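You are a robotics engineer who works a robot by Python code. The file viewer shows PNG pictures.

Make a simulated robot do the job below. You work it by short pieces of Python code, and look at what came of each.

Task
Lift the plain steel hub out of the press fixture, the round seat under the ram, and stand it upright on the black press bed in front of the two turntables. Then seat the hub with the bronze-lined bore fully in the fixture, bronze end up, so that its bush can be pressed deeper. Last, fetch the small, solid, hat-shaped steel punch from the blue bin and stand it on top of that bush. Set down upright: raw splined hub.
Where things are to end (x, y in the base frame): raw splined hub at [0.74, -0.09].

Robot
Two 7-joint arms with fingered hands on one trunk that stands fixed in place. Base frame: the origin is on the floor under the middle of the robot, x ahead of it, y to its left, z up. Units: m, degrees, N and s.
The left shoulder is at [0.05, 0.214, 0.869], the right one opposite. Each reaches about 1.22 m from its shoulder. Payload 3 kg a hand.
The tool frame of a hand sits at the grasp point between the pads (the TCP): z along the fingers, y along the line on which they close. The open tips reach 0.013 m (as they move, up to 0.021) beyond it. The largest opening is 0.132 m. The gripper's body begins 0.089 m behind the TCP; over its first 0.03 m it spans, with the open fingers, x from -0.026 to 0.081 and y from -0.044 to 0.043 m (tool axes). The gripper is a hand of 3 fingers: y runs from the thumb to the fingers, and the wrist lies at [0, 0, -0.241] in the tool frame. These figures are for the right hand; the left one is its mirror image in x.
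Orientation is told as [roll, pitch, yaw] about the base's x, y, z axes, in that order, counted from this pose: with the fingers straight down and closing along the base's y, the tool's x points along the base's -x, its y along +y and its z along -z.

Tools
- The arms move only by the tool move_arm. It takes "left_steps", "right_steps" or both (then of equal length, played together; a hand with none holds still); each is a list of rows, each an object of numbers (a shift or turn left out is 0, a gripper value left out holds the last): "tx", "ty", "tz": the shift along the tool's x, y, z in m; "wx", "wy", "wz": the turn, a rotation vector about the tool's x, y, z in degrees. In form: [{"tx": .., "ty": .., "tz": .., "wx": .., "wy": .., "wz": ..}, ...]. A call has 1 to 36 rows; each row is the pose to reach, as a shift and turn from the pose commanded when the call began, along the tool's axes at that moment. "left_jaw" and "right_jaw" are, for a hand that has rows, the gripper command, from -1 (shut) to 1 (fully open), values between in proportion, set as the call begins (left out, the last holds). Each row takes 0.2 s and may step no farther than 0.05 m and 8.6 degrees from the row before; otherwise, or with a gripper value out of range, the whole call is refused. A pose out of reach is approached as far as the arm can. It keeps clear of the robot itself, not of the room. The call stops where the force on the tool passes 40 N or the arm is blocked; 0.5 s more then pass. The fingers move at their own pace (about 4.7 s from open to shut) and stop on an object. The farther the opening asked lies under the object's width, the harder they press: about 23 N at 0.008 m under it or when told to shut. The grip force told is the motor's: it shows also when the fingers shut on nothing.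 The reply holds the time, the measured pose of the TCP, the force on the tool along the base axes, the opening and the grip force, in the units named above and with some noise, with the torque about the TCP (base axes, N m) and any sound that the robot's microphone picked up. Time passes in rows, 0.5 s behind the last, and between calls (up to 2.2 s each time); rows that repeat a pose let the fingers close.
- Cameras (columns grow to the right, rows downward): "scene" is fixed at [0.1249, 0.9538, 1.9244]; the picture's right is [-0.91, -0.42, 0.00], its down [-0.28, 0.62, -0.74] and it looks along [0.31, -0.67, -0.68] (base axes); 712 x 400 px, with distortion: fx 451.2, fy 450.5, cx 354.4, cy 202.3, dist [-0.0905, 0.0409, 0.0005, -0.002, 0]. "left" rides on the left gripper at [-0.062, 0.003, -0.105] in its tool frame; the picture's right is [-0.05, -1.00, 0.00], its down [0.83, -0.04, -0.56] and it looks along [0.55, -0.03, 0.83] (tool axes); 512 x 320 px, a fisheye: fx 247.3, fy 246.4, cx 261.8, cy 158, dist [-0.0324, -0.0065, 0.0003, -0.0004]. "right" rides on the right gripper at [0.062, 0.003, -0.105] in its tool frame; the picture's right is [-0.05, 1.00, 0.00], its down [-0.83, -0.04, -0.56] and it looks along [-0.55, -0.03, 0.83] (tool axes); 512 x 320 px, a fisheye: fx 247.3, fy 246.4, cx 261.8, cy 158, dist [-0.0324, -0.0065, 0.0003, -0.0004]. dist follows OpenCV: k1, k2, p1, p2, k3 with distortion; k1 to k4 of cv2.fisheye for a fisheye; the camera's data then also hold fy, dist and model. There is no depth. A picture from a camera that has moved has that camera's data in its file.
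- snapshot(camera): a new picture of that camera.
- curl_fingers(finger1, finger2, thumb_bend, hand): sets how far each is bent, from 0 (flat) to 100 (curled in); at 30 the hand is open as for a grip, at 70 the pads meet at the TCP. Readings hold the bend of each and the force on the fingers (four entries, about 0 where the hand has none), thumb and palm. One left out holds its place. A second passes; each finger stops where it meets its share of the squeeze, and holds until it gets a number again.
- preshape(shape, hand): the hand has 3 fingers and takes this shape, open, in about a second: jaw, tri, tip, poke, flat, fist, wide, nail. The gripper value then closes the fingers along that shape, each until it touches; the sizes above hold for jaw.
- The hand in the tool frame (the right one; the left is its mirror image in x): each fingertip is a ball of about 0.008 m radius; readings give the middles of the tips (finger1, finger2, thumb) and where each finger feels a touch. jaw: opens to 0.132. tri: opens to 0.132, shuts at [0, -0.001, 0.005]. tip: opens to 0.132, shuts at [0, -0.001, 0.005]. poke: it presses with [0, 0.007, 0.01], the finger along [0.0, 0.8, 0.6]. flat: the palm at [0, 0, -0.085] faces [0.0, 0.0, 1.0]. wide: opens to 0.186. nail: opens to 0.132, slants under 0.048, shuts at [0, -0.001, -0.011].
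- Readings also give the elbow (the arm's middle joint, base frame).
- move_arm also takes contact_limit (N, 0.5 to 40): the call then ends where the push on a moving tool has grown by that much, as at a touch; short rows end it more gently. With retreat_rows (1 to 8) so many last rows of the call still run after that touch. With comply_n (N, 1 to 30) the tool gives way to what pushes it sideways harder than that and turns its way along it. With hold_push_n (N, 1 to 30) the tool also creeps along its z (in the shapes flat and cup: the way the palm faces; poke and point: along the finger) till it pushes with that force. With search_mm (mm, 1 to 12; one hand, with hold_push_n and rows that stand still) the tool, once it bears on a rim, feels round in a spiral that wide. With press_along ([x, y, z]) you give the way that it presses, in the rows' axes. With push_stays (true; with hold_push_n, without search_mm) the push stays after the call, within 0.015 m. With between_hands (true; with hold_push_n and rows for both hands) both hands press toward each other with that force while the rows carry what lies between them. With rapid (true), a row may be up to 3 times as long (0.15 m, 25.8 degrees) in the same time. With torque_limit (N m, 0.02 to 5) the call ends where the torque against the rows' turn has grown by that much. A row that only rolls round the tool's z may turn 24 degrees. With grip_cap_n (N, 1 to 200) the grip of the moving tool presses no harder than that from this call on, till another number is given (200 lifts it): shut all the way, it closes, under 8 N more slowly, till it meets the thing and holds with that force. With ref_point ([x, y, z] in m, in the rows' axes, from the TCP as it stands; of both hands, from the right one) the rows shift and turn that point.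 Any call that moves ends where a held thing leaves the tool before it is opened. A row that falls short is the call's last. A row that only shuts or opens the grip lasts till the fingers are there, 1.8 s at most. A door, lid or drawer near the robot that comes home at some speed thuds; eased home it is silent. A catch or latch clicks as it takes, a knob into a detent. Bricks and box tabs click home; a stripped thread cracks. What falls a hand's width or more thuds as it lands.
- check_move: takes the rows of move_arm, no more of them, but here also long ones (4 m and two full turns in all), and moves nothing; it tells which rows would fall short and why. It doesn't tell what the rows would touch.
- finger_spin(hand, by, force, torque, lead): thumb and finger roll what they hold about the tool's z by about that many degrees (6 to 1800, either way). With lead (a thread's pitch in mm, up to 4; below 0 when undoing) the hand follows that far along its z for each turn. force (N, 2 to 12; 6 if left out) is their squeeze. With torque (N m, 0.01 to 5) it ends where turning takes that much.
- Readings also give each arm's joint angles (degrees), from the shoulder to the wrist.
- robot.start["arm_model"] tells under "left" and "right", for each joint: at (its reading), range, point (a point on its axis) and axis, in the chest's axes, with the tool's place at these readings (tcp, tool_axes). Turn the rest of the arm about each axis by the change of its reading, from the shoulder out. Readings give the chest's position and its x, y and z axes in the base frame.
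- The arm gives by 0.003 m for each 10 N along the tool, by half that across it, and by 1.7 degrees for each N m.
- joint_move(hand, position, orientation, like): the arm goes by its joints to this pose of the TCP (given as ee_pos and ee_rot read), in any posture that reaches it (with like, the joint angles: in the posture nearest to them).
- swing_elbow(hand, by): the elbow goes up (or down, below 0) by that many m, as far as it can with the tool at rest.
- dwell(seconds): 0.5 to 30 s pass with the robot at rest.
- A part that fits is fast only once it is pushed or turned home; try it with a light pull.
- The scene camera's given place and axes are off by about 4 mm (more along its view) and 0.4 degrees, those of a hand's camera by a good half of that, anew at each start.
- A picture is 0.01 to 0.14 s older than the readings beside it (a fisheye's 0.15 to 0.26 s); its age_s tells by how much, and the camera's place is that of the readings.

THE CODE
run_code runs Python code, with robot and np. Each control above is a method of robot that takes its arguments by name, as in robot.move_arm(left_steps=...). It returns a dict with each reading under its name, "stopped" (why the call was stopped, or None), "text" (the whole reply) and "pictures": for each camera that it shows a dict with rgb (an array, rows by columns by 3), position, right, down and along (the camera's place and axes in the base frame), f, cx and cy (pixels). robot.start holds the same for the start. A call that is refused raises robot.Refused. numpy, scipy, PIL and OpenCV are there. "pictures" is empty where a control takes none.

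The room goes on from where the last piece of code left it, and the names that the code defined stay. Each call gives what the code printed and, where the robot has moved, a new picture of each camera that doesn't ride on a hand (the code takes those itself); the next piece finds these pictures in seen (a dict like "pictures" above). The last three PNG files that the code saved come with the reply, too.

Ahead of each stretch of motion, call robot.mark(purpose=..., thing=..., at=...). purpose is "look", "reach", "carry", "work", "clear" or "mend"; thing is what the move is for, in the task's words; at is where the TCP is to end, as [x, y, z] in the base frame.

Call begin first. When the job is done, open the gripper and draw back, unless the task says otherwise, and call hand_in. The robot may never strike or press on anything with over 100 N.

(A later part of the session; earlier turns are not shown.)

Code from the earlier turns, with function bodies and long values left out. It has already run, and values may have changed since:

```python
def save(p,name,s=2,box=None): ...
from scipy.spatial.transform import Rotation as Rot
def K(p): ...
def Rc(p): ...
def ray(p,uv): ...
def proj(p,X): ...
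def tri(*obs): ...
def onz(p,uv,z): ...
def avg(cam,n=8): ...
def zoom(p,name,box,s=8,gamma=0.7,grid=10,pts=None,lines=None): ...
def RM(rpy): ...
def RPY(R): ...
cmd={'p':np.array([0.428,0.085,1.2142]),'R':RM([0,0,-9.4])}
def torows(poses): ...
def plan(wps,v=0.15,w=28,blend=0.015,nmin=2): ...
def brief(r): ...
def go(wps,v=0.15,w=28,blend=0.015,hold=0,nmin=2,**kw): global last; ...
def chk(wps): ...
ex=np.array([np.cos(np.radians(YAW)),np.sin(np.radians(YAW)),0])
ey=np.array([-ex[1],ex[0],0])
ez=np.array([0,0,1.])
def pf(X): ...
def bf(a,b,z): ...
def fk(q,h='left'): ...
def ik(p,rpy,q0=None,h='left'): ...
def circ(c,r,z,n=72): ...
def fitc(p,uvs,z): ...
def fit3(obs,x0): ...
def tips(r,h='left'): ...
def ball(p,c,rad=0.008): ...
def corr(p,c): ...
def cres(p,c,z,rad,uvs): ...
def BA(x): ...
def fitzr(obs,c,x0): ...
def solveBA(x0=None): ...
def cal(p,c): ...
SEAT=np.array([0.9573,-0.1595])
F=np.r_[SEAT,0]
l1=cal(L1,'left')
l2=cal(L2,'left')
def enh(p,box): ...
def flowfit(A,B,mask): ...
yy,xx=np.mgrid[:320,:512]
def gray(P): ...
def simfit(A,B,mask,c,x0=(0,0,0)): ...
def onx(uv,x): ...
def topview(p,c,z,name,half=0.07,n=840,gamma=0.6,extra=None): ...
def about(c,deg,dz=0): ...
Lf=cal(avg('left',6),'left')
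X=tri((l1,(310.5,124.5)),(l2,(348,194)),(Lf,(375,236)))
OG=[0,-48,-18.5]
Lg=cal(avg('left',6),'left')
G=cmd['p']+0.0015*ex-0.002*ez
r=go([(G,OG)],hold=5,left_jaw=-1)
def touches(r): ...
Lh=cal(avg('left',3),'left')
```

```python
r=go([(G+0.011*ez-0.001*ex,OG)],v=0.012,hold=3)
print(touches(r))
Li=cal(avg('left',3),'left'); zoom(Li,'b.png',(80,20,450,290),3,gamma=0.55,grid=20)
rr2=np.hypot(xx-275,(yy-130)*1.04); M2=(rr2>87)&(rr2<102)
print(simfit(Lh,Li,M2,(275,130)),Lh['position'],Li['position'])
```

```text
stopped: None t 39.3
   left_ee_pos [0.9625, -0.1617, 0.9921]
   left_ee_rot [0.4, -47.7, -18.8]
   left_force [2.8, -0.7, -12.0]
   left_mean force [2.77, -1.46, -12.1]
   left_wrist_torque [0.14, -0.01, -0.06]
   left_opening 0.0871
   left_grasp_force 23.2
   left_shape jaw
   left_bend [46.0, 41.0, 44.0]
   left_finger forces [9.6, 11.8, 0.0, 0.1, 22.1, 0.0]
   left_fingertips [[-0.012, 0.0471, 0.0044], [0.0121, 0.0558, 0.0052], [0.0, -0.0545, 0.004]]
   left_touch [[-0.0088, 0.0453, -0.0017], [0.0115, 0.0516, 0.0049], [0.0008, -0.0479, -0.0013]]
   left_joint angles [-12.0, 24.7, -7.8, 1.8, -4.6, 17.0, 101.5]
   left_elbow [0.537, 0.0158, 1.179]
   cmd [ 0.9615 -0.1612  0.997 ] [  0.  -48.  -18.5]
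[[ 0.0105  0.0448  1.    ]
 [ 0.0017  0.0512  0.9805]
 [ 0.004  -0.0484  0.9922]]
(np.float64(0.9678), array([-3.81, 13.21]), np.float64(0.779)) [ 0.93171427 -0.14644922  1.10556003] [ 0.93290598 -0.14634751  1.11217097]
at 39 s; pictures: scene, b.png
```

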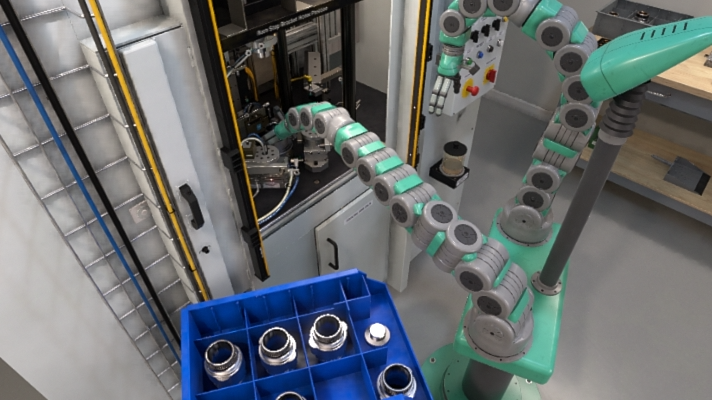

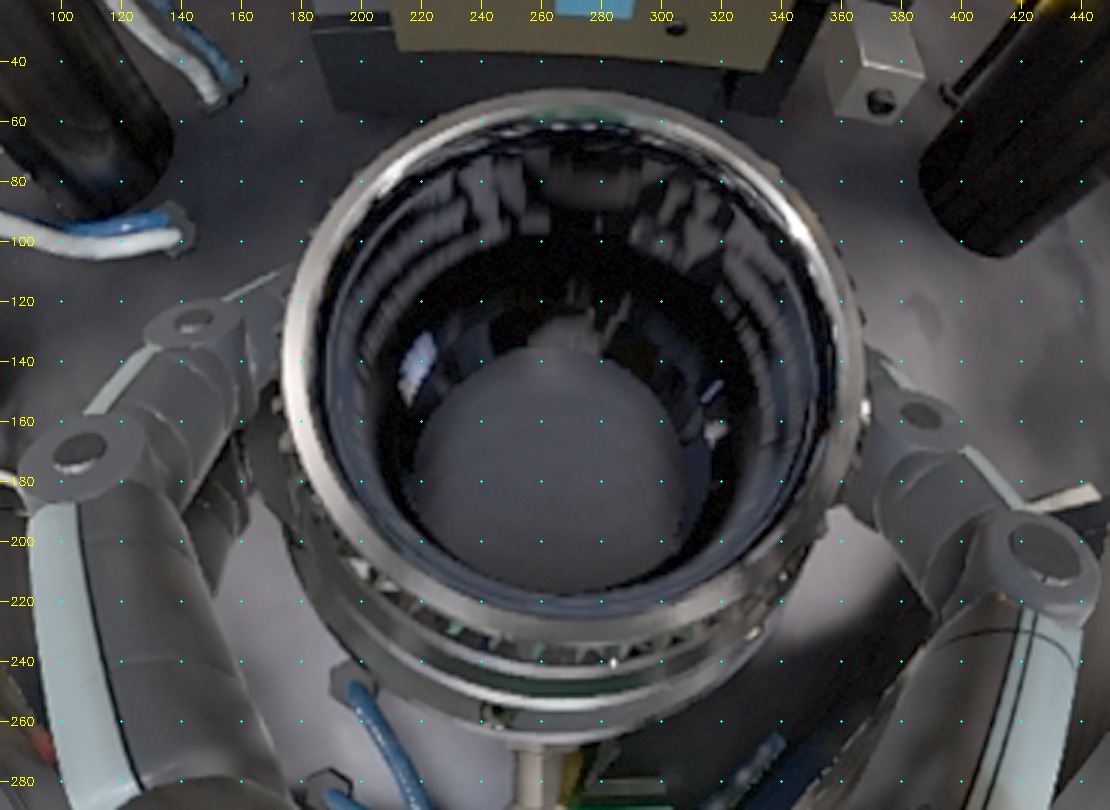

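```python
r=go([(G+0.003*ez,OG)],v=0.015)
r=go([(G+0.008*ez,OG)],v=0.015,hold=3,left_jaw=0.72)
Lj=cal(avg('left',6),'left'); rj=r
topview(Lj,SEAT,1.005,'a.png',extra=[0.05],half=0.06); topview(Lj,SEAT,1.0407,'b.png',extra=[0.0314],half=0.05)
```

```text
stopped: None t 40.5
   left_ee_pos [0.9644, -0.1619, 0.9902]
   left_ee_rot [0.8, -48.0, -19.3]
   left_force [1.8, -0.1, 3.8]
   left_wrist_torque [0.32, -0.03, -0.03]
   left_opening 0.087
   left_grasp_force 23.5
   left_shape jaw
   left_bend [46.0, 41.0, 44.0]
   left_finger forces [10.3, 12.7, 0.1, 0.0, 22.0, 0.0]
   left_fingertips [[-0.012, 0.0471, 0.0044], [0.0121, 0.0558, 0.0052], [0.0, -0.0545, 0.004]]
   left_touch [[-0.0099, 0.0464, -0.0025], [0.0118, 0.0506, 0.0039], [0.0017, -0.0493, -0.0009]]
   left_joint angles [-12.1, 24.6, -7.8, 2.0, -5.0, 16.7, 101.8]
   left_elbow [0.5397, 0.015, 1.1814]
   cmd [ 0.9624 -0.1615  0.989 ] [  0.  -48.  -18.5]
stopped: None t 43.1
   left_ee_pos [0.9638, -0.163, 0.9932]
   left_ee_rot [0.1, -47.9, -18.5]
   left_force [0.5, -0.2, 0.3]
   left_mean force [-0.23, -0.28, 0.28]
   left_wrist_torque [-0.01, 0.01, 0.01]
   left_opening 0.1144
   left_grasp_force 0.1
   left_shape jaw
   left_bend [35.0, 36.0, 35.0]
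   left_finger forces [0.0, 0.0, 0.1, 0.0, 0.0, 0.0]
   left_fingertips [[-0.0114, 0.0644, 0.0053], [0.0122, 0.0646, 0.006], [0.0002, -0.0656, 0.0041]]
   left_joint angles [-12.1, 24.7, -7.7, 1.8, -4.4, 17.0, 101.5]
   left_elbow [0.5371, 0.0177, 1.181]
   cmd [ 0.9624 -0.1615  0.994 ] [  0.  -48.  -18.5]
at 43 s; pictures: scene, a.png, b.png
```

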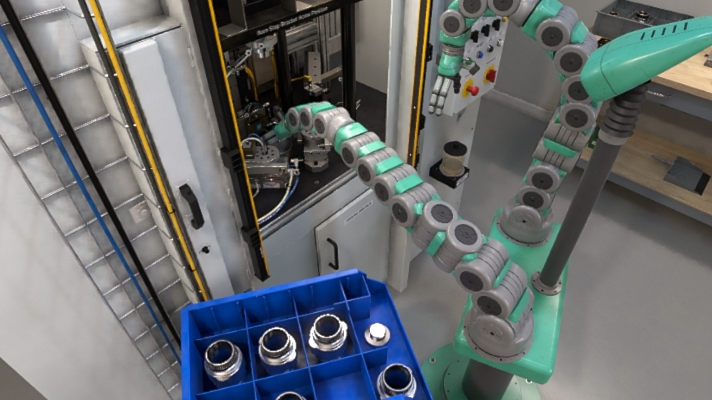

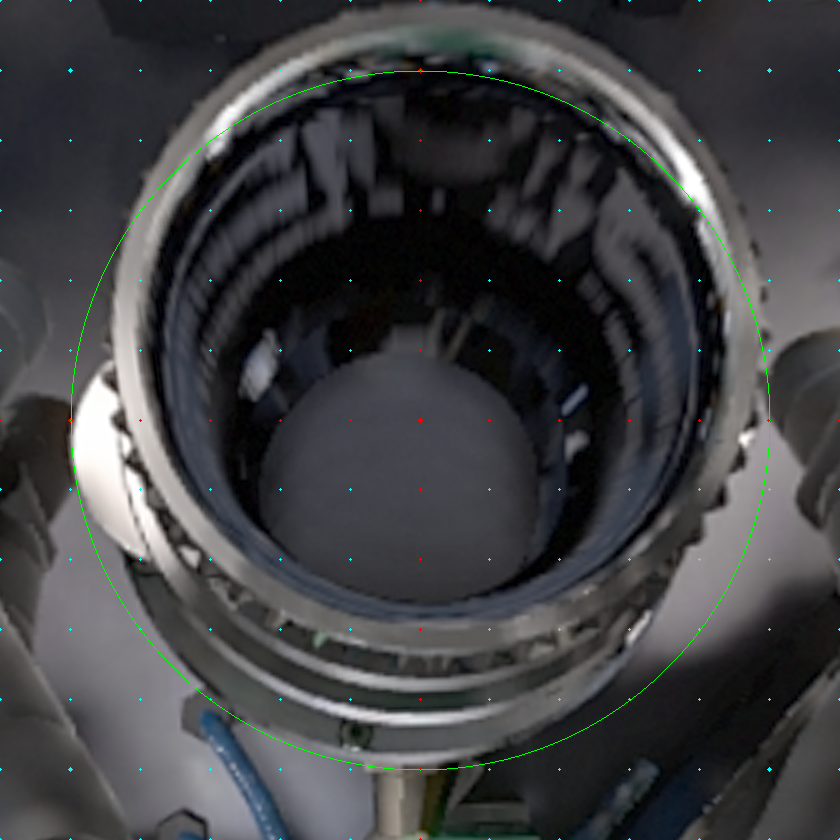

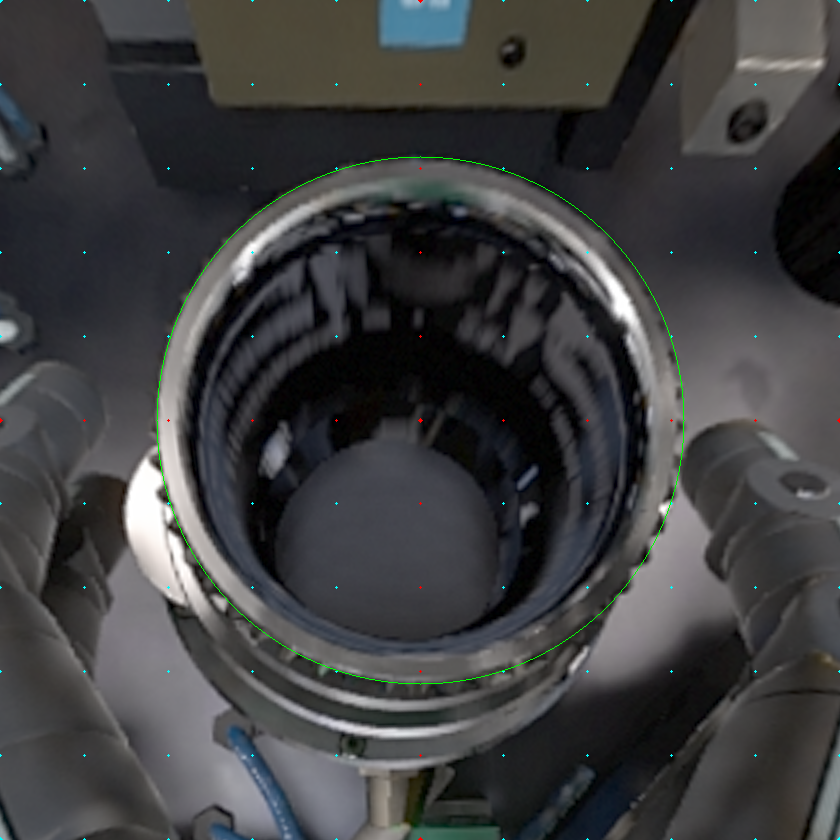

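```python
def lugpose(c,z,yaw,pit,zc=-0.030):
    R=RM([0,pit,yaw])@Rot.from_euler('z',5.9,degrees=True).as_matrix()
    return (np.r_[c[:2],z]-R@np.array([0.006,0,zc]),R)
def chk2(ps):
    r=robot.check_move(left_steps=torows(ps)); print(r['text'].split('\n')[0])
for pit in (-48,-50,-53):
    print(pit,lugpose(SEAT,0.998,-15,pit)[0].round(4))
    chk2([lugpose(SEAT,0.998,-15,pit),lugpose(SEAT,1.045,-15,pit),lugpose(bf(-0.02,0.005,0),1.09,-17,pit),lugpose(bf(-0.05,0.01,0),1.12,-18,pit)])
P3=lugpose(SEAT+[-0.001,0.001],0.999,-15,-51)
r=go([P3],v=0.02,w=6,contact_limit=5,left_jaw=0.70)
print(np.array([pf(t) for t in tips(r)]))
Lk=cal(avg('left',4),'left'); zoom(Lk,'b.png',(0,0,512,320),3,gamma=0.55,grid=20)
print(pf(np.array(r['left_ee_pos'])+RM(r['left_ee_rot'])@[0.006,0,-0.03]))
```

```text
-48 [ 0.9825 -0.1669  0.9824]
left hand would fall short: row 1, 2, 3 (row 1: the arm can't take that pose from this posture; short by 0.003 m and 1.0 degrees; another posture of the arm reaches the last pose)
-50 [ 0.983  -0.167   0.9833]
left hand would fall short: row 2 (row 2: the arm can't take that pose from this posture; short by 0.022 m and 0.0 degrees; another posture of the arm reaches the last pose)
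-53 [ 0.9838 -0.1672  0.9847]
every row is in reach
stopped: None t 45.3
   left_ee_pos [0.983, -0.1671, 0.9836]
   left_ee_rot [7.1, -50.6, -23.9]
   left_force [-0.7, 0.4, -0.2]
   left_wrist_torque [-0.02, 0.01, 0.02]
   left_opening 0.1115
   left_grasp_force 0.1
   left_shape jaw
   left_bend [36.0, 36.0, 37.0]
   left_finger forces [0.1, 0.0, 0.1, 0.0, 0.1, 0.0]
   left_fingertips [[-0.0122, 0.0643, 0.0063], [0.0126, 0.0626, 0.0066], [-0.0006, -0.0651, 0.0046]]
   left_joint angles [-13.7, 26.7, -7.4, -0.3, -11.2, 17.1, 101.7]
   left_elbow [0.5472, 0.0052, 1.1428]
   cmd [ 0.9823 -0.1661  0.9848] [  7.2 -50.6 -24.3]
[[ 0.0395  0.0645  0.9941]
 [ 0.0241  0.0644  0.9746]
 [ 0.0306 -0.0639  0.9761]]
[-0.0003 -0.0002  0.9979]
at 45 s; pictures: scene, b.png
```

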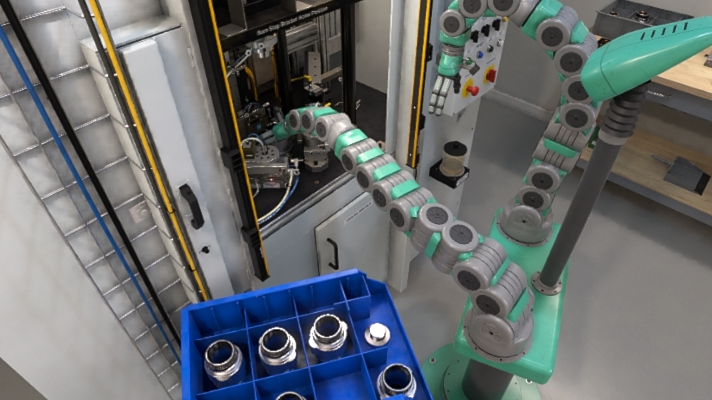

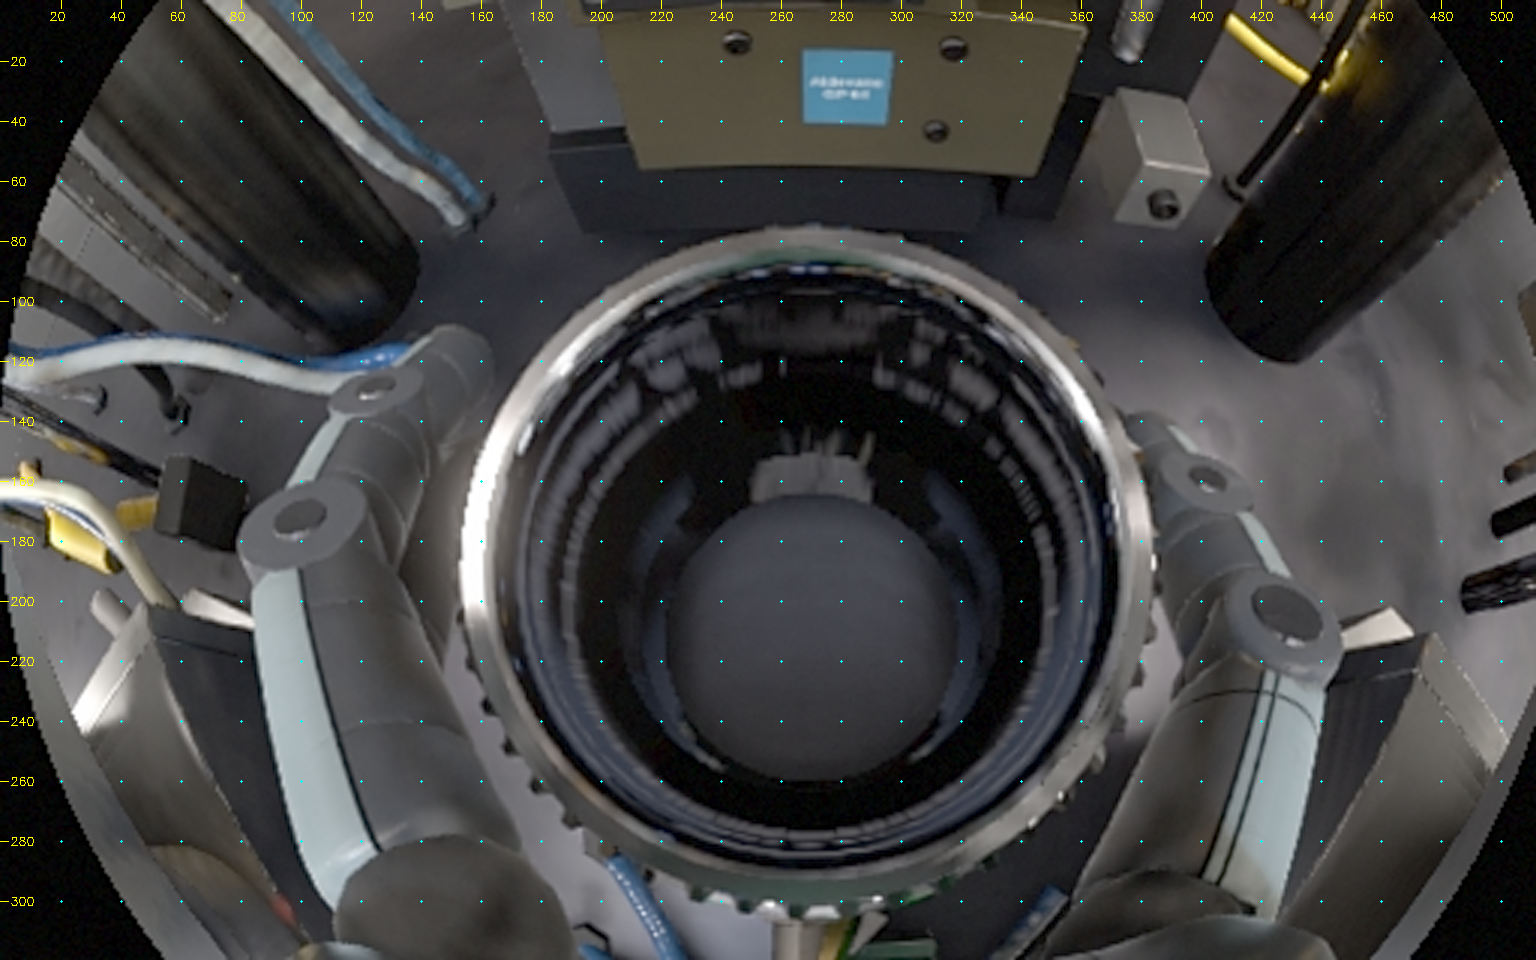

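```python
r=robot.curl_fingers(finger2=70,thumb_bend=70,hand='left'); brief(r)
r=robot.dwell(seconds=1.0); brief(r)
print(touches(r))
```

```text
stopped: None t 46.3
   left_ee_pos [0.9823, -0.1693, 0.9834]
   left_ee_rot [6.8, -50.7, -23.8]
   left_force [1.7, -6.8, 0.5]
   left_mean force [0.5, -2.76, 0.04]
   left_wrist_torque [-0.09, 0.1, 0.01]
   left_opening 0.0976
   left_grasp_force 25.2
   left_shape fingers
   left_bend [36.0, 44.0, 40.0]
   left_finger forces [1.5, 21.0, 0.0, 0.0, 27.8, 0.1]
   left_fingertips [[-0.0117, 0.0642, 0.0053], [0.0118, 0.051, 0.0048], [0.0001, -0.0476, 0.0069]]
   left_touch [[-0.0121, 0.0319, -0.0735], [0.0114, 0.0549, -0.0333], [0.0012, -0.0463, -0.0229]]
   left_joint angles [-13.8, 26.8, -7.4, -0.4, -11.1, 17.2, 101.7]
   left_elbow [0.5455, 0.0008, 1.1448]
stopped: None t 47.3
   left_ee_pos [0.9824, -0.1693, 0.9833]
   left_ee_rot [6.8, -50.7, -23.7]
   left_force [2.9, -7.2, 0.5]
   left_mean force [2.61, -6.77, 0.65]
   left_wrist_torque [-0.13, 0.08, 0.07]
   left_opening 0.0972
   left_grasp_force 25.2
   left_shape fingers
   left_bend [36.0, 44.0, 40.0]
   left_finger forces [1.9, 21.2, 0.0, 0.1, 28.9, 0.1]
   left_fingertips [[-0.0117, 0.0642, 0.0053], [0.0118, 0.051, 0.0048], [0.0005, -0.0475, 0.0069]]
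   left_touch [[-0.012, 0.0319, -0.0726], [0.0108, 0.0538, -0.0326], [0.0007, -0.046, -0.0227]]
   left_joint angles [-13.9, 26.8, -7.4, -0.5, -11.2, 17.3, 101.8]
   left_elbow [0.5474, 0.0006, 1.1428]
[[-0.0218  0.0264  1.0406]
 [-0.0051  0.0514  0.9995]
 [ 0.0087 -0.0483  0.9936]]
at 47 s; pictures: scene
```

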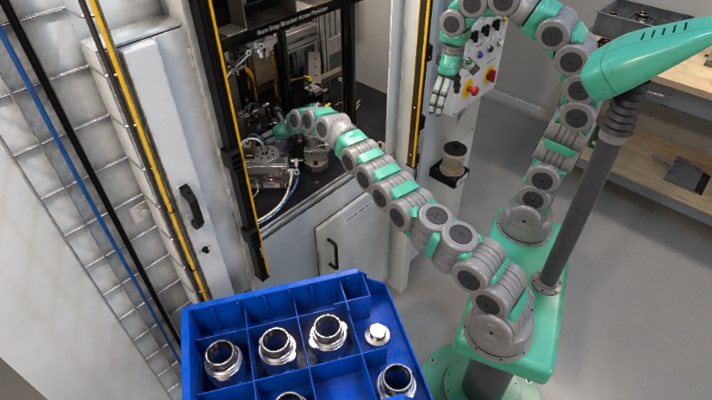

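```python
r=go([(cmd['p']-0.004*ey,None)],v=0.01,hold=3)
print(touches(r))
```

```text
stopped: None t 49.0
   left_ee_pos [0.9814, -0.1719, 0.9833]
   left_ee_rot [6.7, -50.7, -23.8]
   left_force [3.5, 0.1, -0.9]
   left_mean force [3.52, -0.57, 0.2]
   left_wrist_torque [-0.22, 0.06, -0.14]
   left_opening 0.0961
   left_grasp_force 26.4
   left_shape fingers
   left_bend [36.0, 43.0, 41.0]
   left_finger forces [3.7, 23.4, 0.0, 0.0, 26.0, 0.0]
   left_fingertips [[-0.0117, 0.0642, 0.0053], [0.0121, 0.0526, 0.0046], [0.0002, -0.0457, 0.0073]]
   left_touch [[-0.0118, 0.0326, -0.0732], [0.0116, 0.0551, -0.0342], [0.0029, -0.0451, -0.0229]]
   left_joint angles [-13.8, 26.8, -7.4, -0.5, -10.9, 17.3, 101.7]
   left_elbow [0.5474, 0.0006, 1.1428]
   cmd [ 0.981  -0.1699  0.9848] [  7.2 -50.6 -24.3]
[[-0.0224  0.0245  1.0409]
 [-0.0068  0.05    0.9999]
 [ 0.0069 -0.05    0.9921]]
at 49 s; pictures: scene
```

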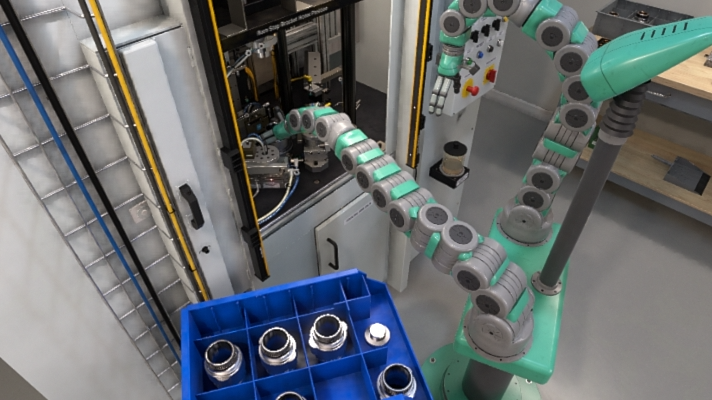

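```python
r=robot.curl_fingers(finger2=100,thumb_bend=100,hand='left'); brief(r)
print(touches(r))
```

```text
stopped: None t 49.9
   left_ee_pos [0.9836, -0.1686, 0.9826]
   left_ee_rot [7.1, -50.8, -24.1]
   left_force [7.3, 2.2, 0.4]
   left_mean force [6.18, -0.01, 0.01]
   left_wrist_torque [0.0, 0.06, -0.03]
   left_opening 0.0961
   left_grasp_force 13.5
   left_shape fingers
   left_bend [37.0, 46.0, 43.0]
   left_finger forces [1.5, 13.9, 0.1, 0.1, 12.1, 0.0]
   left_fingertips [[-0.0124, 0.0632, 0.0053], [0.0124, 0.048, 0.0043], [0.0002, -0.0477, 0.0053]]
   left_touch [[-0.0119, 0.0312, -0.0736], [0.0112, 0.0535, -0.0323], [0.0021, -0.0476, -0.0236]]
   left_joint angles [-14.0, 27.0, -7.3, -0.7, -11.5, 17.4, 101.7]
   left_elbow [0.5453, -0.0002, 1.1426]
[[-0.0218  0.0266  1.0404]
 [-0.0041  0.0522  0.9984]
 [ 0.0079 -0.0488  0.9921]]
at 50 s; pictures: scene
```

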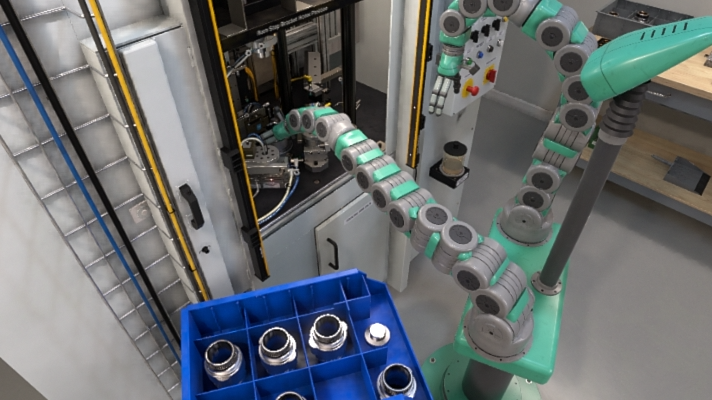

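```python
r=go([(cmd['p']+0.001*ey+0.001*ex,None)],hold=7,left_jaw=-1)
print(touches(r))
Lk=cal(avg('left',2),'left'); zoom(Lk,'b.png',(0,0,512,320),2.5,gamma=0.55,grid=20)
```

```text
stopped: None t 52.3
   left_ee_pos [0.9845, -0.1712, 0.9825]
   left_ee_rot [7.1, -50.7, -23.8]
   left_force [4.0, 0.5, -0.3]
   left_mean force [3.64, -0.58, -0.14]
   left_wrist_torque [-0.1, -0.05, 0.06]
   left_opening 0.0826
   left_grasp_force 23.1
   left_shape jaw
   left_bend [45.0, 47.0, 45.0]
   left_finger forces [8.8, 23.2, 0.0, 0.1, 30.4, 0.0]
   left_fingertips [[-0.0123, 0.0489, 0.0074], [0.013, 0.0456, 0.0031], [0.0001, -0.0477, 0.0029]]
   left_touch [[-0.0118, 0.0318, -0.0739], [0.0112, 0.0525, -0.0322], [0.0021, -0.0462, -0.0218]]
   left_joint angles [-14.0, 27.0, -7.3, -0.7, -11.5, 17.3, 101.9]
   left_elbow [0.5463, 0.0003, 1.1413]
   cmd [ 0.9823 -0.1693  0.9848] [  7.2 -50.6 -24.3]
[[-0.0204  0.0248  1.0406]
 [-0.0026  0.0489  0.9982]
 [ 0.0113 -0.0496  0.991 ]]
at 52 s; pictures: scene, b.png
```

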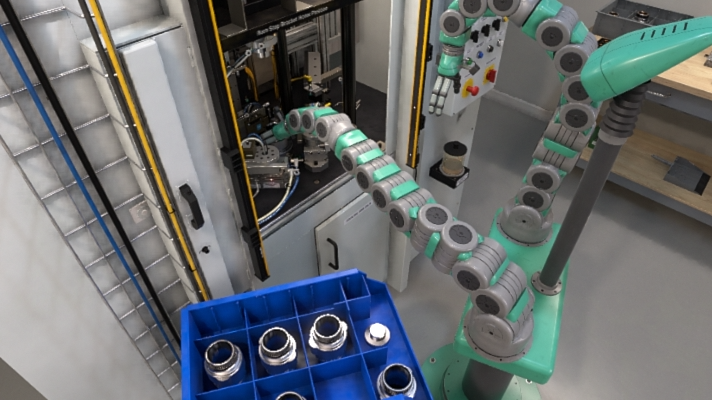

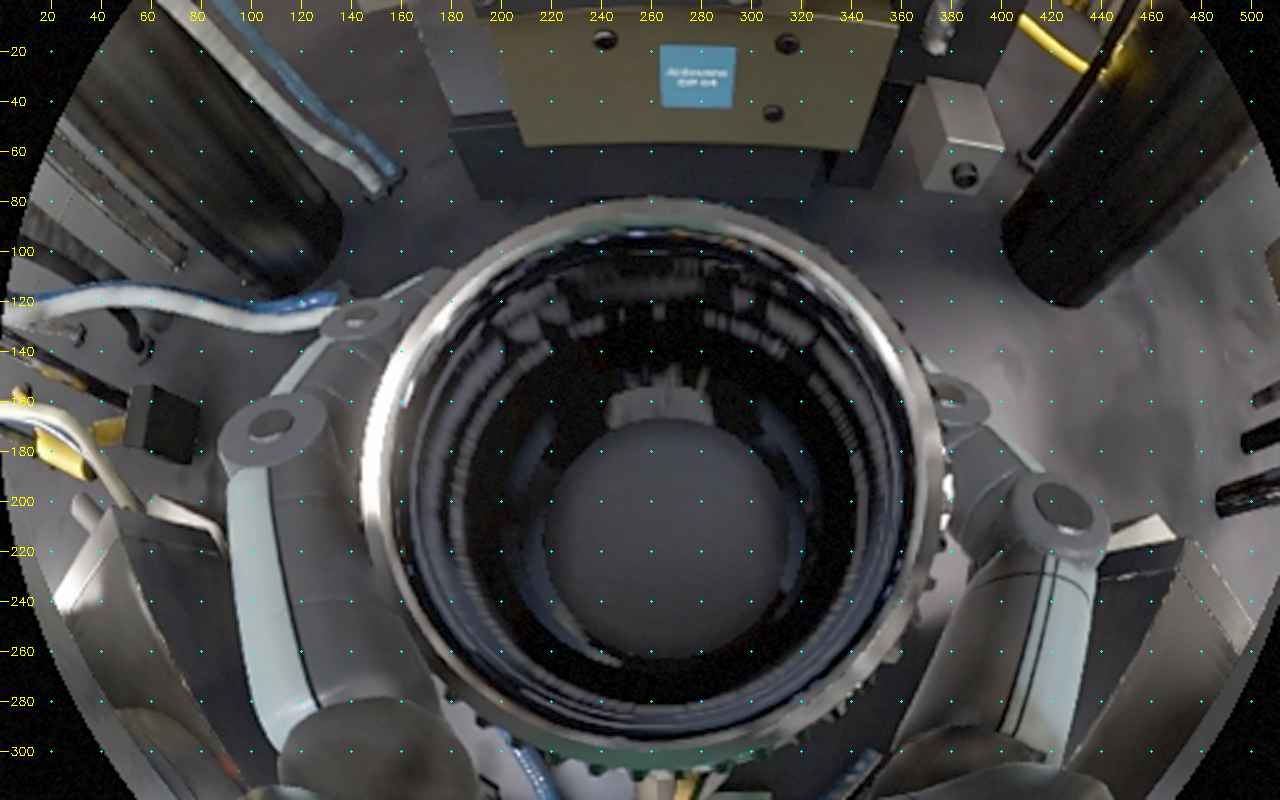

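```python
G3=cmd['p'].copy()
r=go([(G3+0.011*ez+0.001*ex,None)],v=0.01,hold=3)
print(touches(r))
Ll=cal(avg('left',3),'left'); zoom(Ll,'b.png',(0,0,512,320),2.5,gamma=0.55,grid=20)
rr3=np.hypot(xx-262,(yy-192)*1.02); M3=(rr3>100)&(rr3<120)
print(simfit(Lk,Ll,M3,(262,192)),Lk['position'],Ll['position'])
```

```text
stopped: None t 54.6
   left_ee_pos [0.9856, -0.1708, 0.992]
   left_ee_rot [6.8, -51.4, -23.8]
   left_force [2.3, -1.7, -13.9]
   left_mean force [1.96, -1.16, -15.01]
   left_wrist_torque [-0.22, -0.37, 0.05]
   left_opening 0.0798
   left_grasp_force 23.1
   left_shape jaw
   left_bend [45.0, 48.0, 48.0]
   left_finger forces [2.3, 23.3, 0.1, 0.0, 26.3, 0.1]
   left_fingertips [[-0.0123, 0.0489, 0.0074], [0.013, 0.0456, 0.0031], [-0.0001, -0.0435, 0.0036]]
   left_touch [[-0.01, 0.0359, -0.0668], [0.0112, 0.053, -0.0333], [0.0019, -0.047, -0.0273]]
   left_joint angles [-14.4, 27.3, -7.1, -1.6, -11.5, 18.0, 101.3]
   left_elbow [0.545, -0.0003, 1.1408]
   cmd [ 0.9832 -0.1696  0.9958] [  7.2 -50.6 -24.3]
[[-0.0156  0.0305  1.0438]
 [-0.0025  0.0502  1.0078]
 [ 0.0077 -0.0498  1.004 ]]
(np.float64(0.8762), array([2.41, 4.42]), np.float64(0.65)) [ 0.94506551 -0.15980343  1.10052072] [ 0.94533523 -0.16169202  1.10864928]
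at 55 s; pictures: scene, b.png
```

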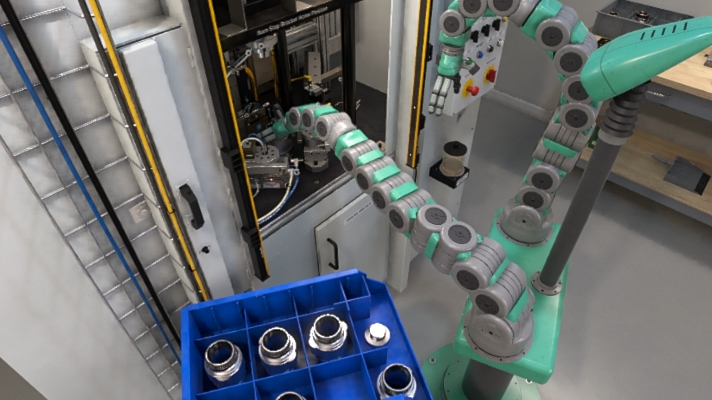

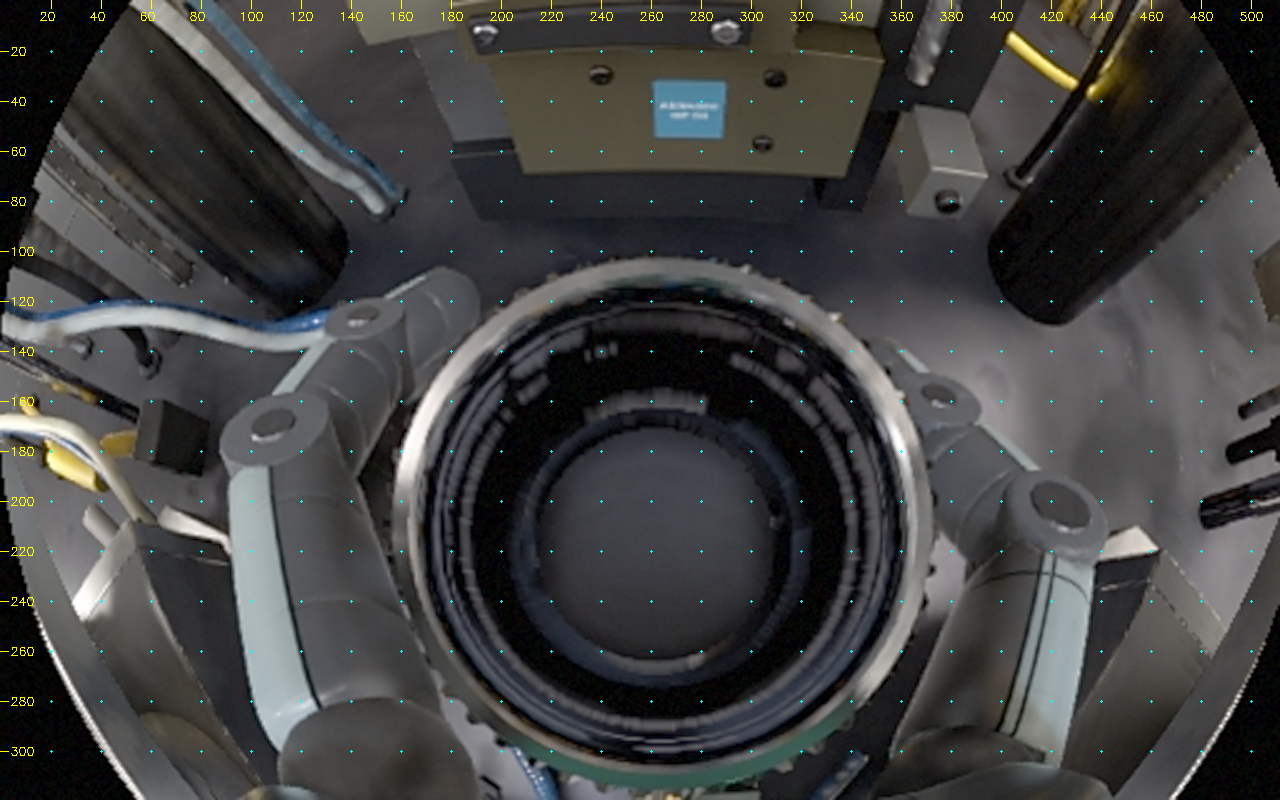

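```python
c=bf(0.001,0,0)
w1=about(c,-3,-0.005); w2=about(c,-13,-0.006); w2=(w2[0]-0.002*ex,w2[1])
chk2([w1,w2])
robot.mark(purpose='mend',thing='plain steel hub: turn its lugs, then hook under them',at=[0.95,-0.157,0.979])
r=go([w1,w2],w=8,v=0.02,blend=0.002,contact_limit=25)
print(touches(r))
```

```text
every row is in reach
stopped: None t 57.3
   left_ee_pos [0.9809, -0.1783, 0.9919]
   left_ee_rot [6.1, -50.9, -35.6]
   left_force [17.9, -9.3, 3.0]
   left_wrist_torque [-0.28, 0.47, 0.37]
   left_opening 0.0776
   left_grasp_force 23.1
   left_shape jaw
   left_bend [48.0, 47.0, 48.0]
   left_finger forces [9.5, 23.1, 0.0, 0.0, 35.9, 0.0]
   left_fingertips [[-0.0126, 0.0441, 0.0072], [0.0114, 0.0462, 0.0037], [-0.0001, -0.0435, 0.0036]]
   left_touch [[-0.0103, 0.0352, -0.0669], [0.0121, 0.0532, -0.0327], [0.0024, -0.046, -0.0266]]
   left_joint angles [-8.3, 28.9, -8.8, -4.2, 2.6, 19.6, 83.4]
   left_elbow [0.5633, 0.0336, 1.1198]
   cmd [ 0.9785 -0.1743  0.9898] [  7.2 -50.6 -37.3]
[[-0.0093  0.0305  1.0442]
 [ 0.0074  0.0478  1.0066]
 [-0.0036 -0.0514  1.0036]]
at 57 s; pictures: scene
```

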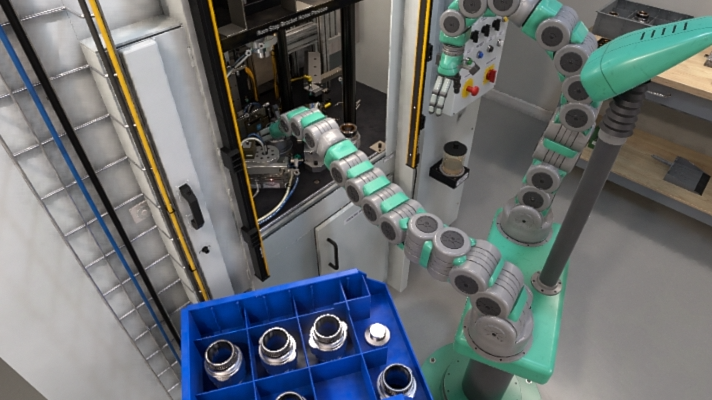

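```python
r=go([(cmd['p']+0.003*ex,None)],hold=2,left_jaw=0.66)
HP=lugpose(SEAT+[-0.002,0.002],0.99,-25,-46,zc=0.005)
chk2([HP,lugpose(SEAT,0.968,-25,-46,zc=0.005),lugpose(SEAT,1.02,-25,-46,zc=0.005),lugpose(bf(-0.02,0.003,0),1.06,-23,-46,zc=0.005),lugpose(bf(-0.05,0.01,0),1.09,-22,-46,zc=0.005)])
r=go([HP],v=0.025,w=8,contact_limit=8)
print(np.array([pf(t) for t in tips(r)]))
Lm=cal(avg('left',6),'left')
topview(Lm,SEAT,1.005,'a.png',extra=[0.05],half=0.06); topview(Lm,SEAT,1.0407,'b.png',extra=[0.0314],half=0.05)
```

```text
stopped: None t 60.5
   left_ee_pos [0.9823, -0.1757, 0.9884]
   left_ee_rot [7.0, -50.6, -36.8]
   left_force [-0.4, 0.0, -0.8]
   left_mean force [0.1, 0.1, 0.05]
   left_wrist_torque [-0.02, -0.01, -0.02]
   left_opening 0.11
   left_grasp_force 0.1
   left_shape jaw
   left_bend [36.0, 37.0, 36.0]
   left_finger forces [0.0, 0.0, 0.0, 0.0, 0.1, 0.0]
   left_fingertips [[-0.0122, 0.0626, 0.0048], [0.012, 0.0633, 0.0052], [0.0004, -0.0641, 0.0037]]
   left_joint angles [-8.5, 29.0, -8.6, -4.3, 2.4, 19.7, 82.5]
   left_elbow [0.5653, 0.0345, 1.1156]
   cmd [ 0.9814 -0.1753  0.9898] [  7.2 -50.6 -37.3]
every row is in reach
stopped: None t 62.8
   left_ee_pos [0.9559, -0.1592, 0.9979]
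   left_ee_rot [5.9, -46.0, -33.0]
   left_force [2.6, 0.3, 0.9]
   left_wrist_torque [-0.07, 0.17, 0.06]
   left_opening 0.11
   left_grasp_force 0.0
   left_shape jaw
   left_bend [36.0, 37.0, 36.0]
   left_finger forces [0.1, 0.1, 0.0, 0.1, 2.7, 0.0]
   left_fingertips [[-0.0122, 0.0626, 0.0048], [0.012, 0.0633, 0.0052], [0.0001, -0.0629, 0.0043]]
   left_touch [None, None, [0.0065, -0.069, -0.0458]]
   left_joint angles [-2.8, 26.3, -12.4, -1.6, 1.6, 20.1, 88.6]
   left_elbow [0.5514, 0.0448, 1.161]
   cmd [ 0.9555 -0.1583  0.9978] [  6.1 -45.7 -33.5]
[[ 0.0215  0.0587  1.0078]
 [ 0.0057  0.0636  0.9902]
 [-0.0098 -0.0622  0.9904]]
at 63 s; pictures: scene, a.png, b.png
```

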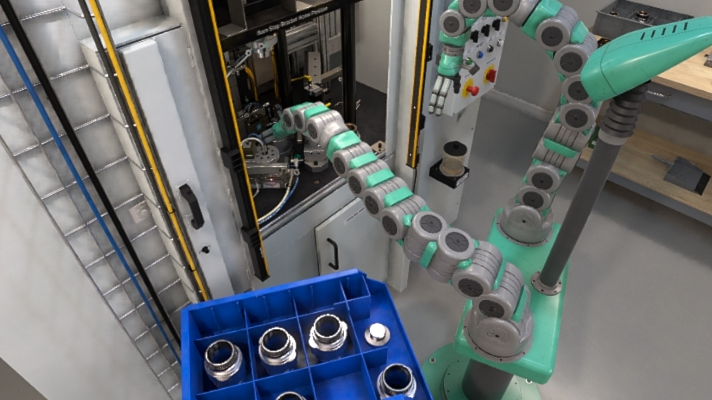

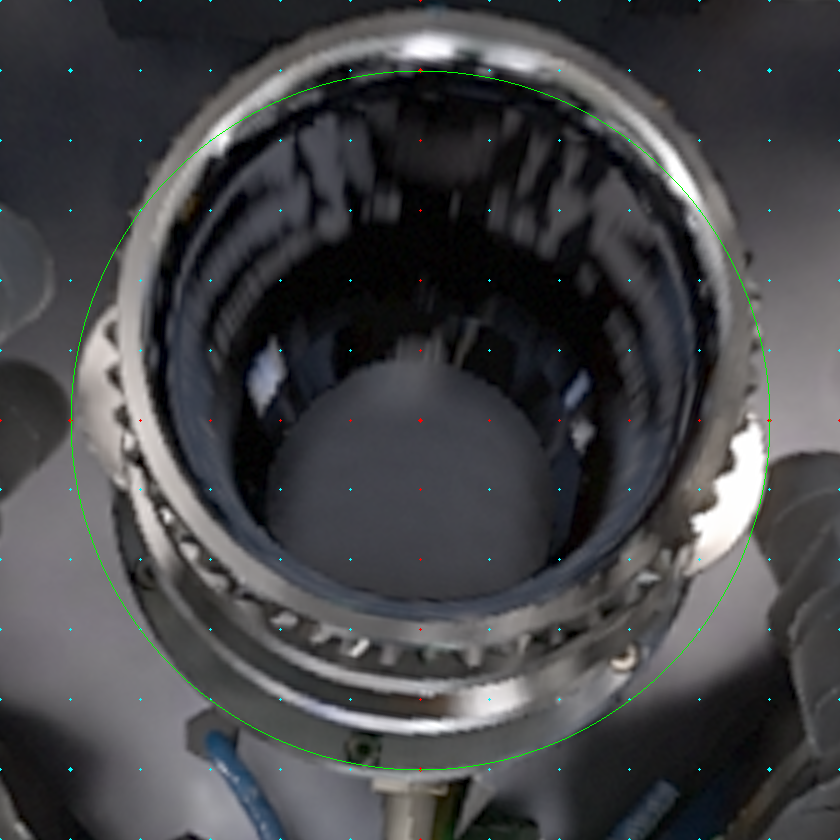

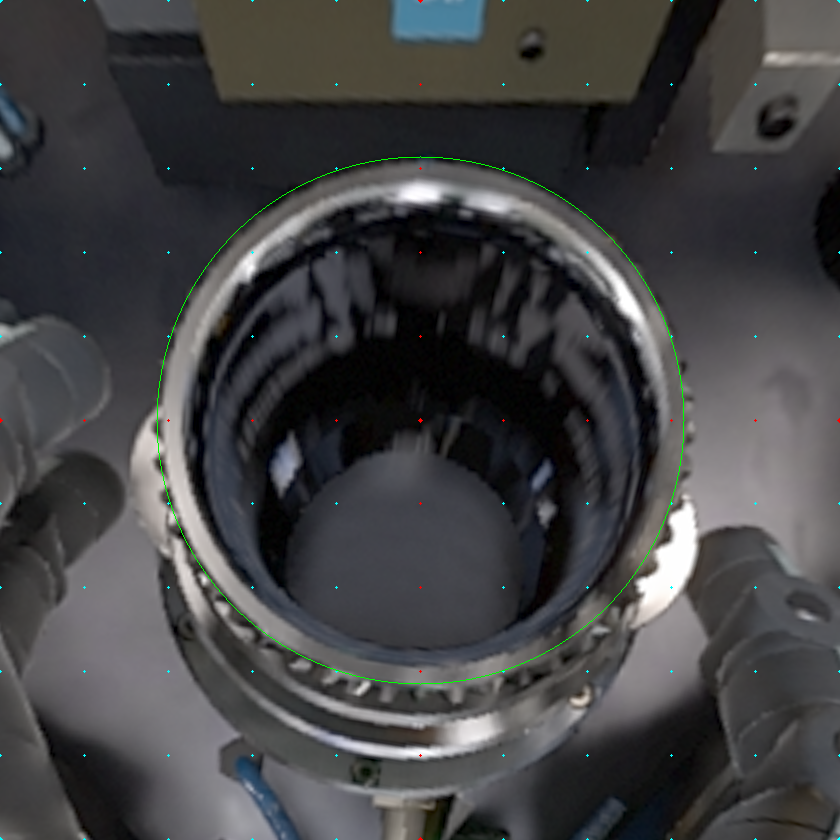

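```python
rm=r
tp=pf(np.array(r['left_ee_pos'])+RM(r['left_ee_rot'])@np.array(r['left_touch'][2])); print(tp)
A=np.array([-0.0525,-0.0635]);B=np.array([-0.104,-0.019]); tt=(B-A)/np.linalg.norm(B-A); nn=np.array([-tt[1],tt[0]]); nn*=np.sign(-nn[0])
def dbar(X):
    q=X[:,:2]-A; u=q@tt; v=q@nn; d=np.c_[np.maximum(-u,u-0.068),np.maximum(-v,v-0.012),X[:,2]-1.0235]
    return np.linalg.norm(np.maximum(d,0),axis=1)+np.minimum(d.max(1),0)
def ddisc(X,c):
    d=np.c_[np.linalg.norm(X[:,:2]-c,axis=1)-0.046,X[:,2]-1.039]; return np.linalg.norm(np.maximum(d,0),axis=1)+np.minimum(d.max(1),0)
def seg(a,b,n=12): return np.linspace(a,b,n)
TH=np.r_[seg([0,-0.034,-0.095],[0,-0.060,-0.049]),seg([0,-0.060,-0.049],[0,-0.062,-0.019])]
F2=TH*[1,-1,1]+[0.012,0,0]
BD=np.array([[0.027-0.012,y,z] for y in np.linspace(-0.032,0.032,9) for z in np.linspace(-0.097,-0.15,8)])
def PF(X): X=X-F; return np.c_[X@ex,X@ey,X[:,2]]
def clear(p,R):
    out=[]
    for S_,rad in [(TH,0.011),(F2,0.011),(BD,0.012)]:
        X=PF(p+S_@R.T); out.append([round(1000*(f.min()-rad),1) for f in (dbar(X),ddisc(X,[-0.116,-0.088]),ddisc(X,[-0.102,0.113]))])
    return np.array(out).ravel()
print('now',clear(np.array(r['left_ee_pos']),RM(r['left_ee_rot'])))
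for pit in (-46,-44,-42,-40):
    for yaw in (-25,-22):
        P_=lugpose(bf(0.0,0.002,0),0.971,yaw,pit,zc=0.005); print(pit,yaw,clear(*P_))
        chk2([P_]+[lugpose(bf(0.0,0.002,0),z,yaw,pit,zc=0.005) for z in (0.99,1.005,1.02)])
```

```text
[-0.0512 -0.0629  1.0199]
now [-0.5 15.7 86.7 66.8 83.2 20.  18.  18.  22.7]
-46 -25 [ 1.1 17.8 82.9 63.3 83.8 18.5  3.6 15.4 14.3]
every row is in reach
-46 -22 [ 1.4 16.8 87.  59.1 79.6 20.1  1.7 11.  17.9]
every row is in reach
-44 -25 [ 1.8 19.1 83.9 64.7 84.4 19.9  6.4 16.5 16.4]
left hand would fall short: row 4 (row 4: the arm can't take that pose from this posture; short by 0.008 m and 0.0 degrees; no clear posture reaches the last pose from here; it does with the tool turned by [9.0, -6.0, 10.0] degrees about the base axes)
-44 -22 [ 2.3 18.2 87.8 60.7 80.3 21.3  4.7 12.5 19.7]
left hand would fall short: row 4 (row 4: the arm can't take that pose from this posture; short by 0.008 m and 0.0 degrees; no clear posture reaches the last pose from here; it does with the tool turned by [2.0, -13.0, 7.0] degrees about the base axes)
-42 -25 [ 2.6 20.4 84.9 66.4 85.1 21.4  9.2 17.8 18.7]
left hand would fall short: row 2, 3, 4 (row 2: the arm can't take that pose from this posture; short by 0.01 m and 0.0 degrees; no clear posture reaches the last pose from here; it does with the tool turned by [1.0, -14.0, 6.0] degrees about the base axes)
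-42 -22 [ 3.2 19.8 88.7 62.5 81.1 22.7  7.6 14.4 21.5]
left hand would fall short: row 2, 3, 4 (row 2: the arm can't take that pose from this posture; short by 0.017 m and 0.0 degrees; no clear posture reaches the last pose from here; it does with the tool turned by [2.0, -13.0, 6.0] degrees about the base axes)
-40 -25 [ 3.5 21.9 86.1 68.1 85.9 23.  12.1 19.3 20.9]
left hand would fall short: row 1, 2, 3, 4 (row 1: the arm can't take that pose from this posture; short by 0.007 m and 2.0 degrees; no clear posture reaches the last pose from here; it does with the tool turned by [2.0, -14.0, 6.0] degrees about the base axes)
-40 -22 [ 4.3 21.4 89.8 64.4 82.1 24.1 10.6 16.1 23.4]
left hand would fall short: row 1, 2, 3, 4 (row 1: the arm can't take that pose from this posture; short by 0.007 m and 3.0 degrees; no clear posture reaches the last pose from here; it does with the tool turned by [2.0, -13.0, 6.0] degrees about the base axes)
at 63 s; pictures: scene
```

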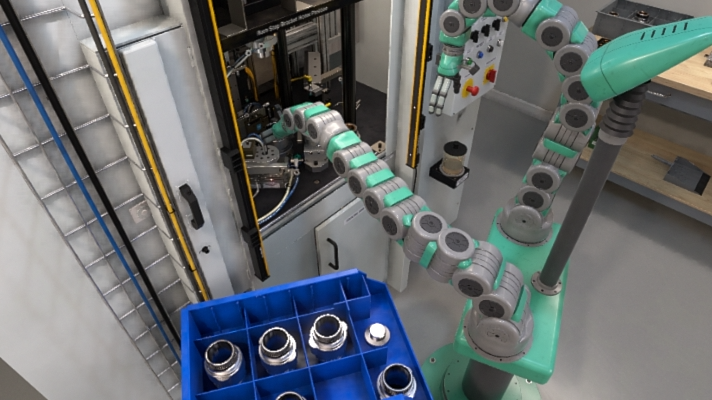

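```python
p1=cmd['p']+0.001*ex+0.0015*ey
r=go([(p1-0.003*ez,None),(p1-0.023*ez,None)],v=0.014,blend=0.002,contact_limit=16,left_jaw=0.60)
def touches(r): return [None if t is None else pf(np.array(r['left_ee_pos'])+RM(r['left_ee_rot'])@np.array(t)).tolist() for t in r.get('left_touch',[])]
print(np.array([pf(t) for t in tips(r)])); print(touches(r))
```

```text
stopped: None t 65.6
   left_ee_pos [0.9591, -0.1564, 0.9759]
   left_ee_rot [4.6, -45.8, -31.7]
   left_force [8.2, 3.1, 7.8]
   left_wrist_torque [-0.47, 0.61, 0.1]
   left_opening 0.1058
   left_grasp_force 0.1
   left_shape jaw
   left_bend [38.0, 38.0, 38.0]
   left_finger forces [0.0, 0.1, 0.0, 0.1, 14.7, 0.1]
   left_fingertips [[-0.0114, 0.0616, 0.0047], [0.0122, 0.0602, 0.0053], [0.0004, -0.0627, 0.0035]]
   left_touch [None, None, [0.0031, -0.071, -0.0547]]
   left_joint angles [-1.9, 26.4, -12.8, -0.9, 2.4, 19.1, 88.7]
   left_elbow [0.5548, 0.0482, 1.1537]
   cmd [ 0.957  -0.1572  0.9748] [  6.1 -45.7 -33.5]
[[ 0.0226  0.0618  0.9843]
 [ 0.0068  0.0642  0.9668]
 [-0.008  -0.0584  0.9697]]
[None, None, [-0.0528, -0.061, 1.0077]]
at 66 s; pictures: scene
```

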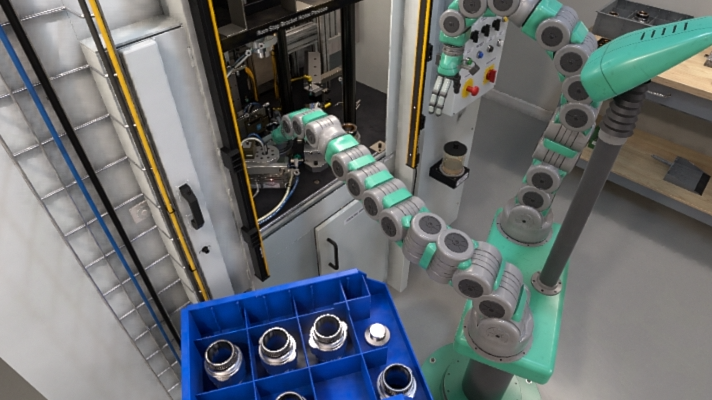

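```python
r=go([(cmd['p']+0.001*ex+0.001*ey,None)],hold=5,left_jaw=-1)
print(np.array([pf(t) for t in tips(r)])); print(touches(r))
Ln=cal(avg('left',3),'left'); zoom(Ln,'b.png',(0,0,512,320),2.5,gamma=0.55,grid=20)
```

```text
stopped: None t 68.1
   left_ee_pos [0.9586, -0.1576, 0.9774]
   left_ee_rot [5.2, -45.9, -32.8]
   left_force [4.9, 1.5, 8.3]
   left_mean force [4.46, 1.58, 8.46]
   left_wrist_torque [-0.29, 0.31, -0.15]
   left_opening 0.0904
   left_grasp_force 22.6
   left_shape jaw
   left_bend [45.0, 41.0, 41.0]
   left_finger forces [13.1, 9.2, 0.0, 0.0, 32.1, 0.0]
   left_fingertips [[-0.0129, 0.0505, 0.0049], [0.0116, 0.0548, 0.0055], [0.0, -0.0594, 0.0037]]
   left_touch [[-0.01, 0.0457, 0.0003], [0.0144, 0.0529, 0.0084], [0.0018, -0.0537, 0.0053]]
   left_joint angles [-1.6, 26.4, -13.0, -0.8, 2.6, 19.0, 88.1]
   left_elbow [0.5507, 0.048, 1.155]
   cmd [ 0.9582 -0.1565  0.9748] [  6.1 -45.7 -33.5]
[[ 0.0222  0.049   0.9865]
 [ 0.007   0.0575  0.9687]
 [-0.0078 -0.0564  0.9711]]
[[0.0161, 0.0452, 0.9873], [0.0068, 0.0558, 0.9646], [-0.0068, -0.0506, 0.969]]
at 68 s; pictures: scene, b.png
```

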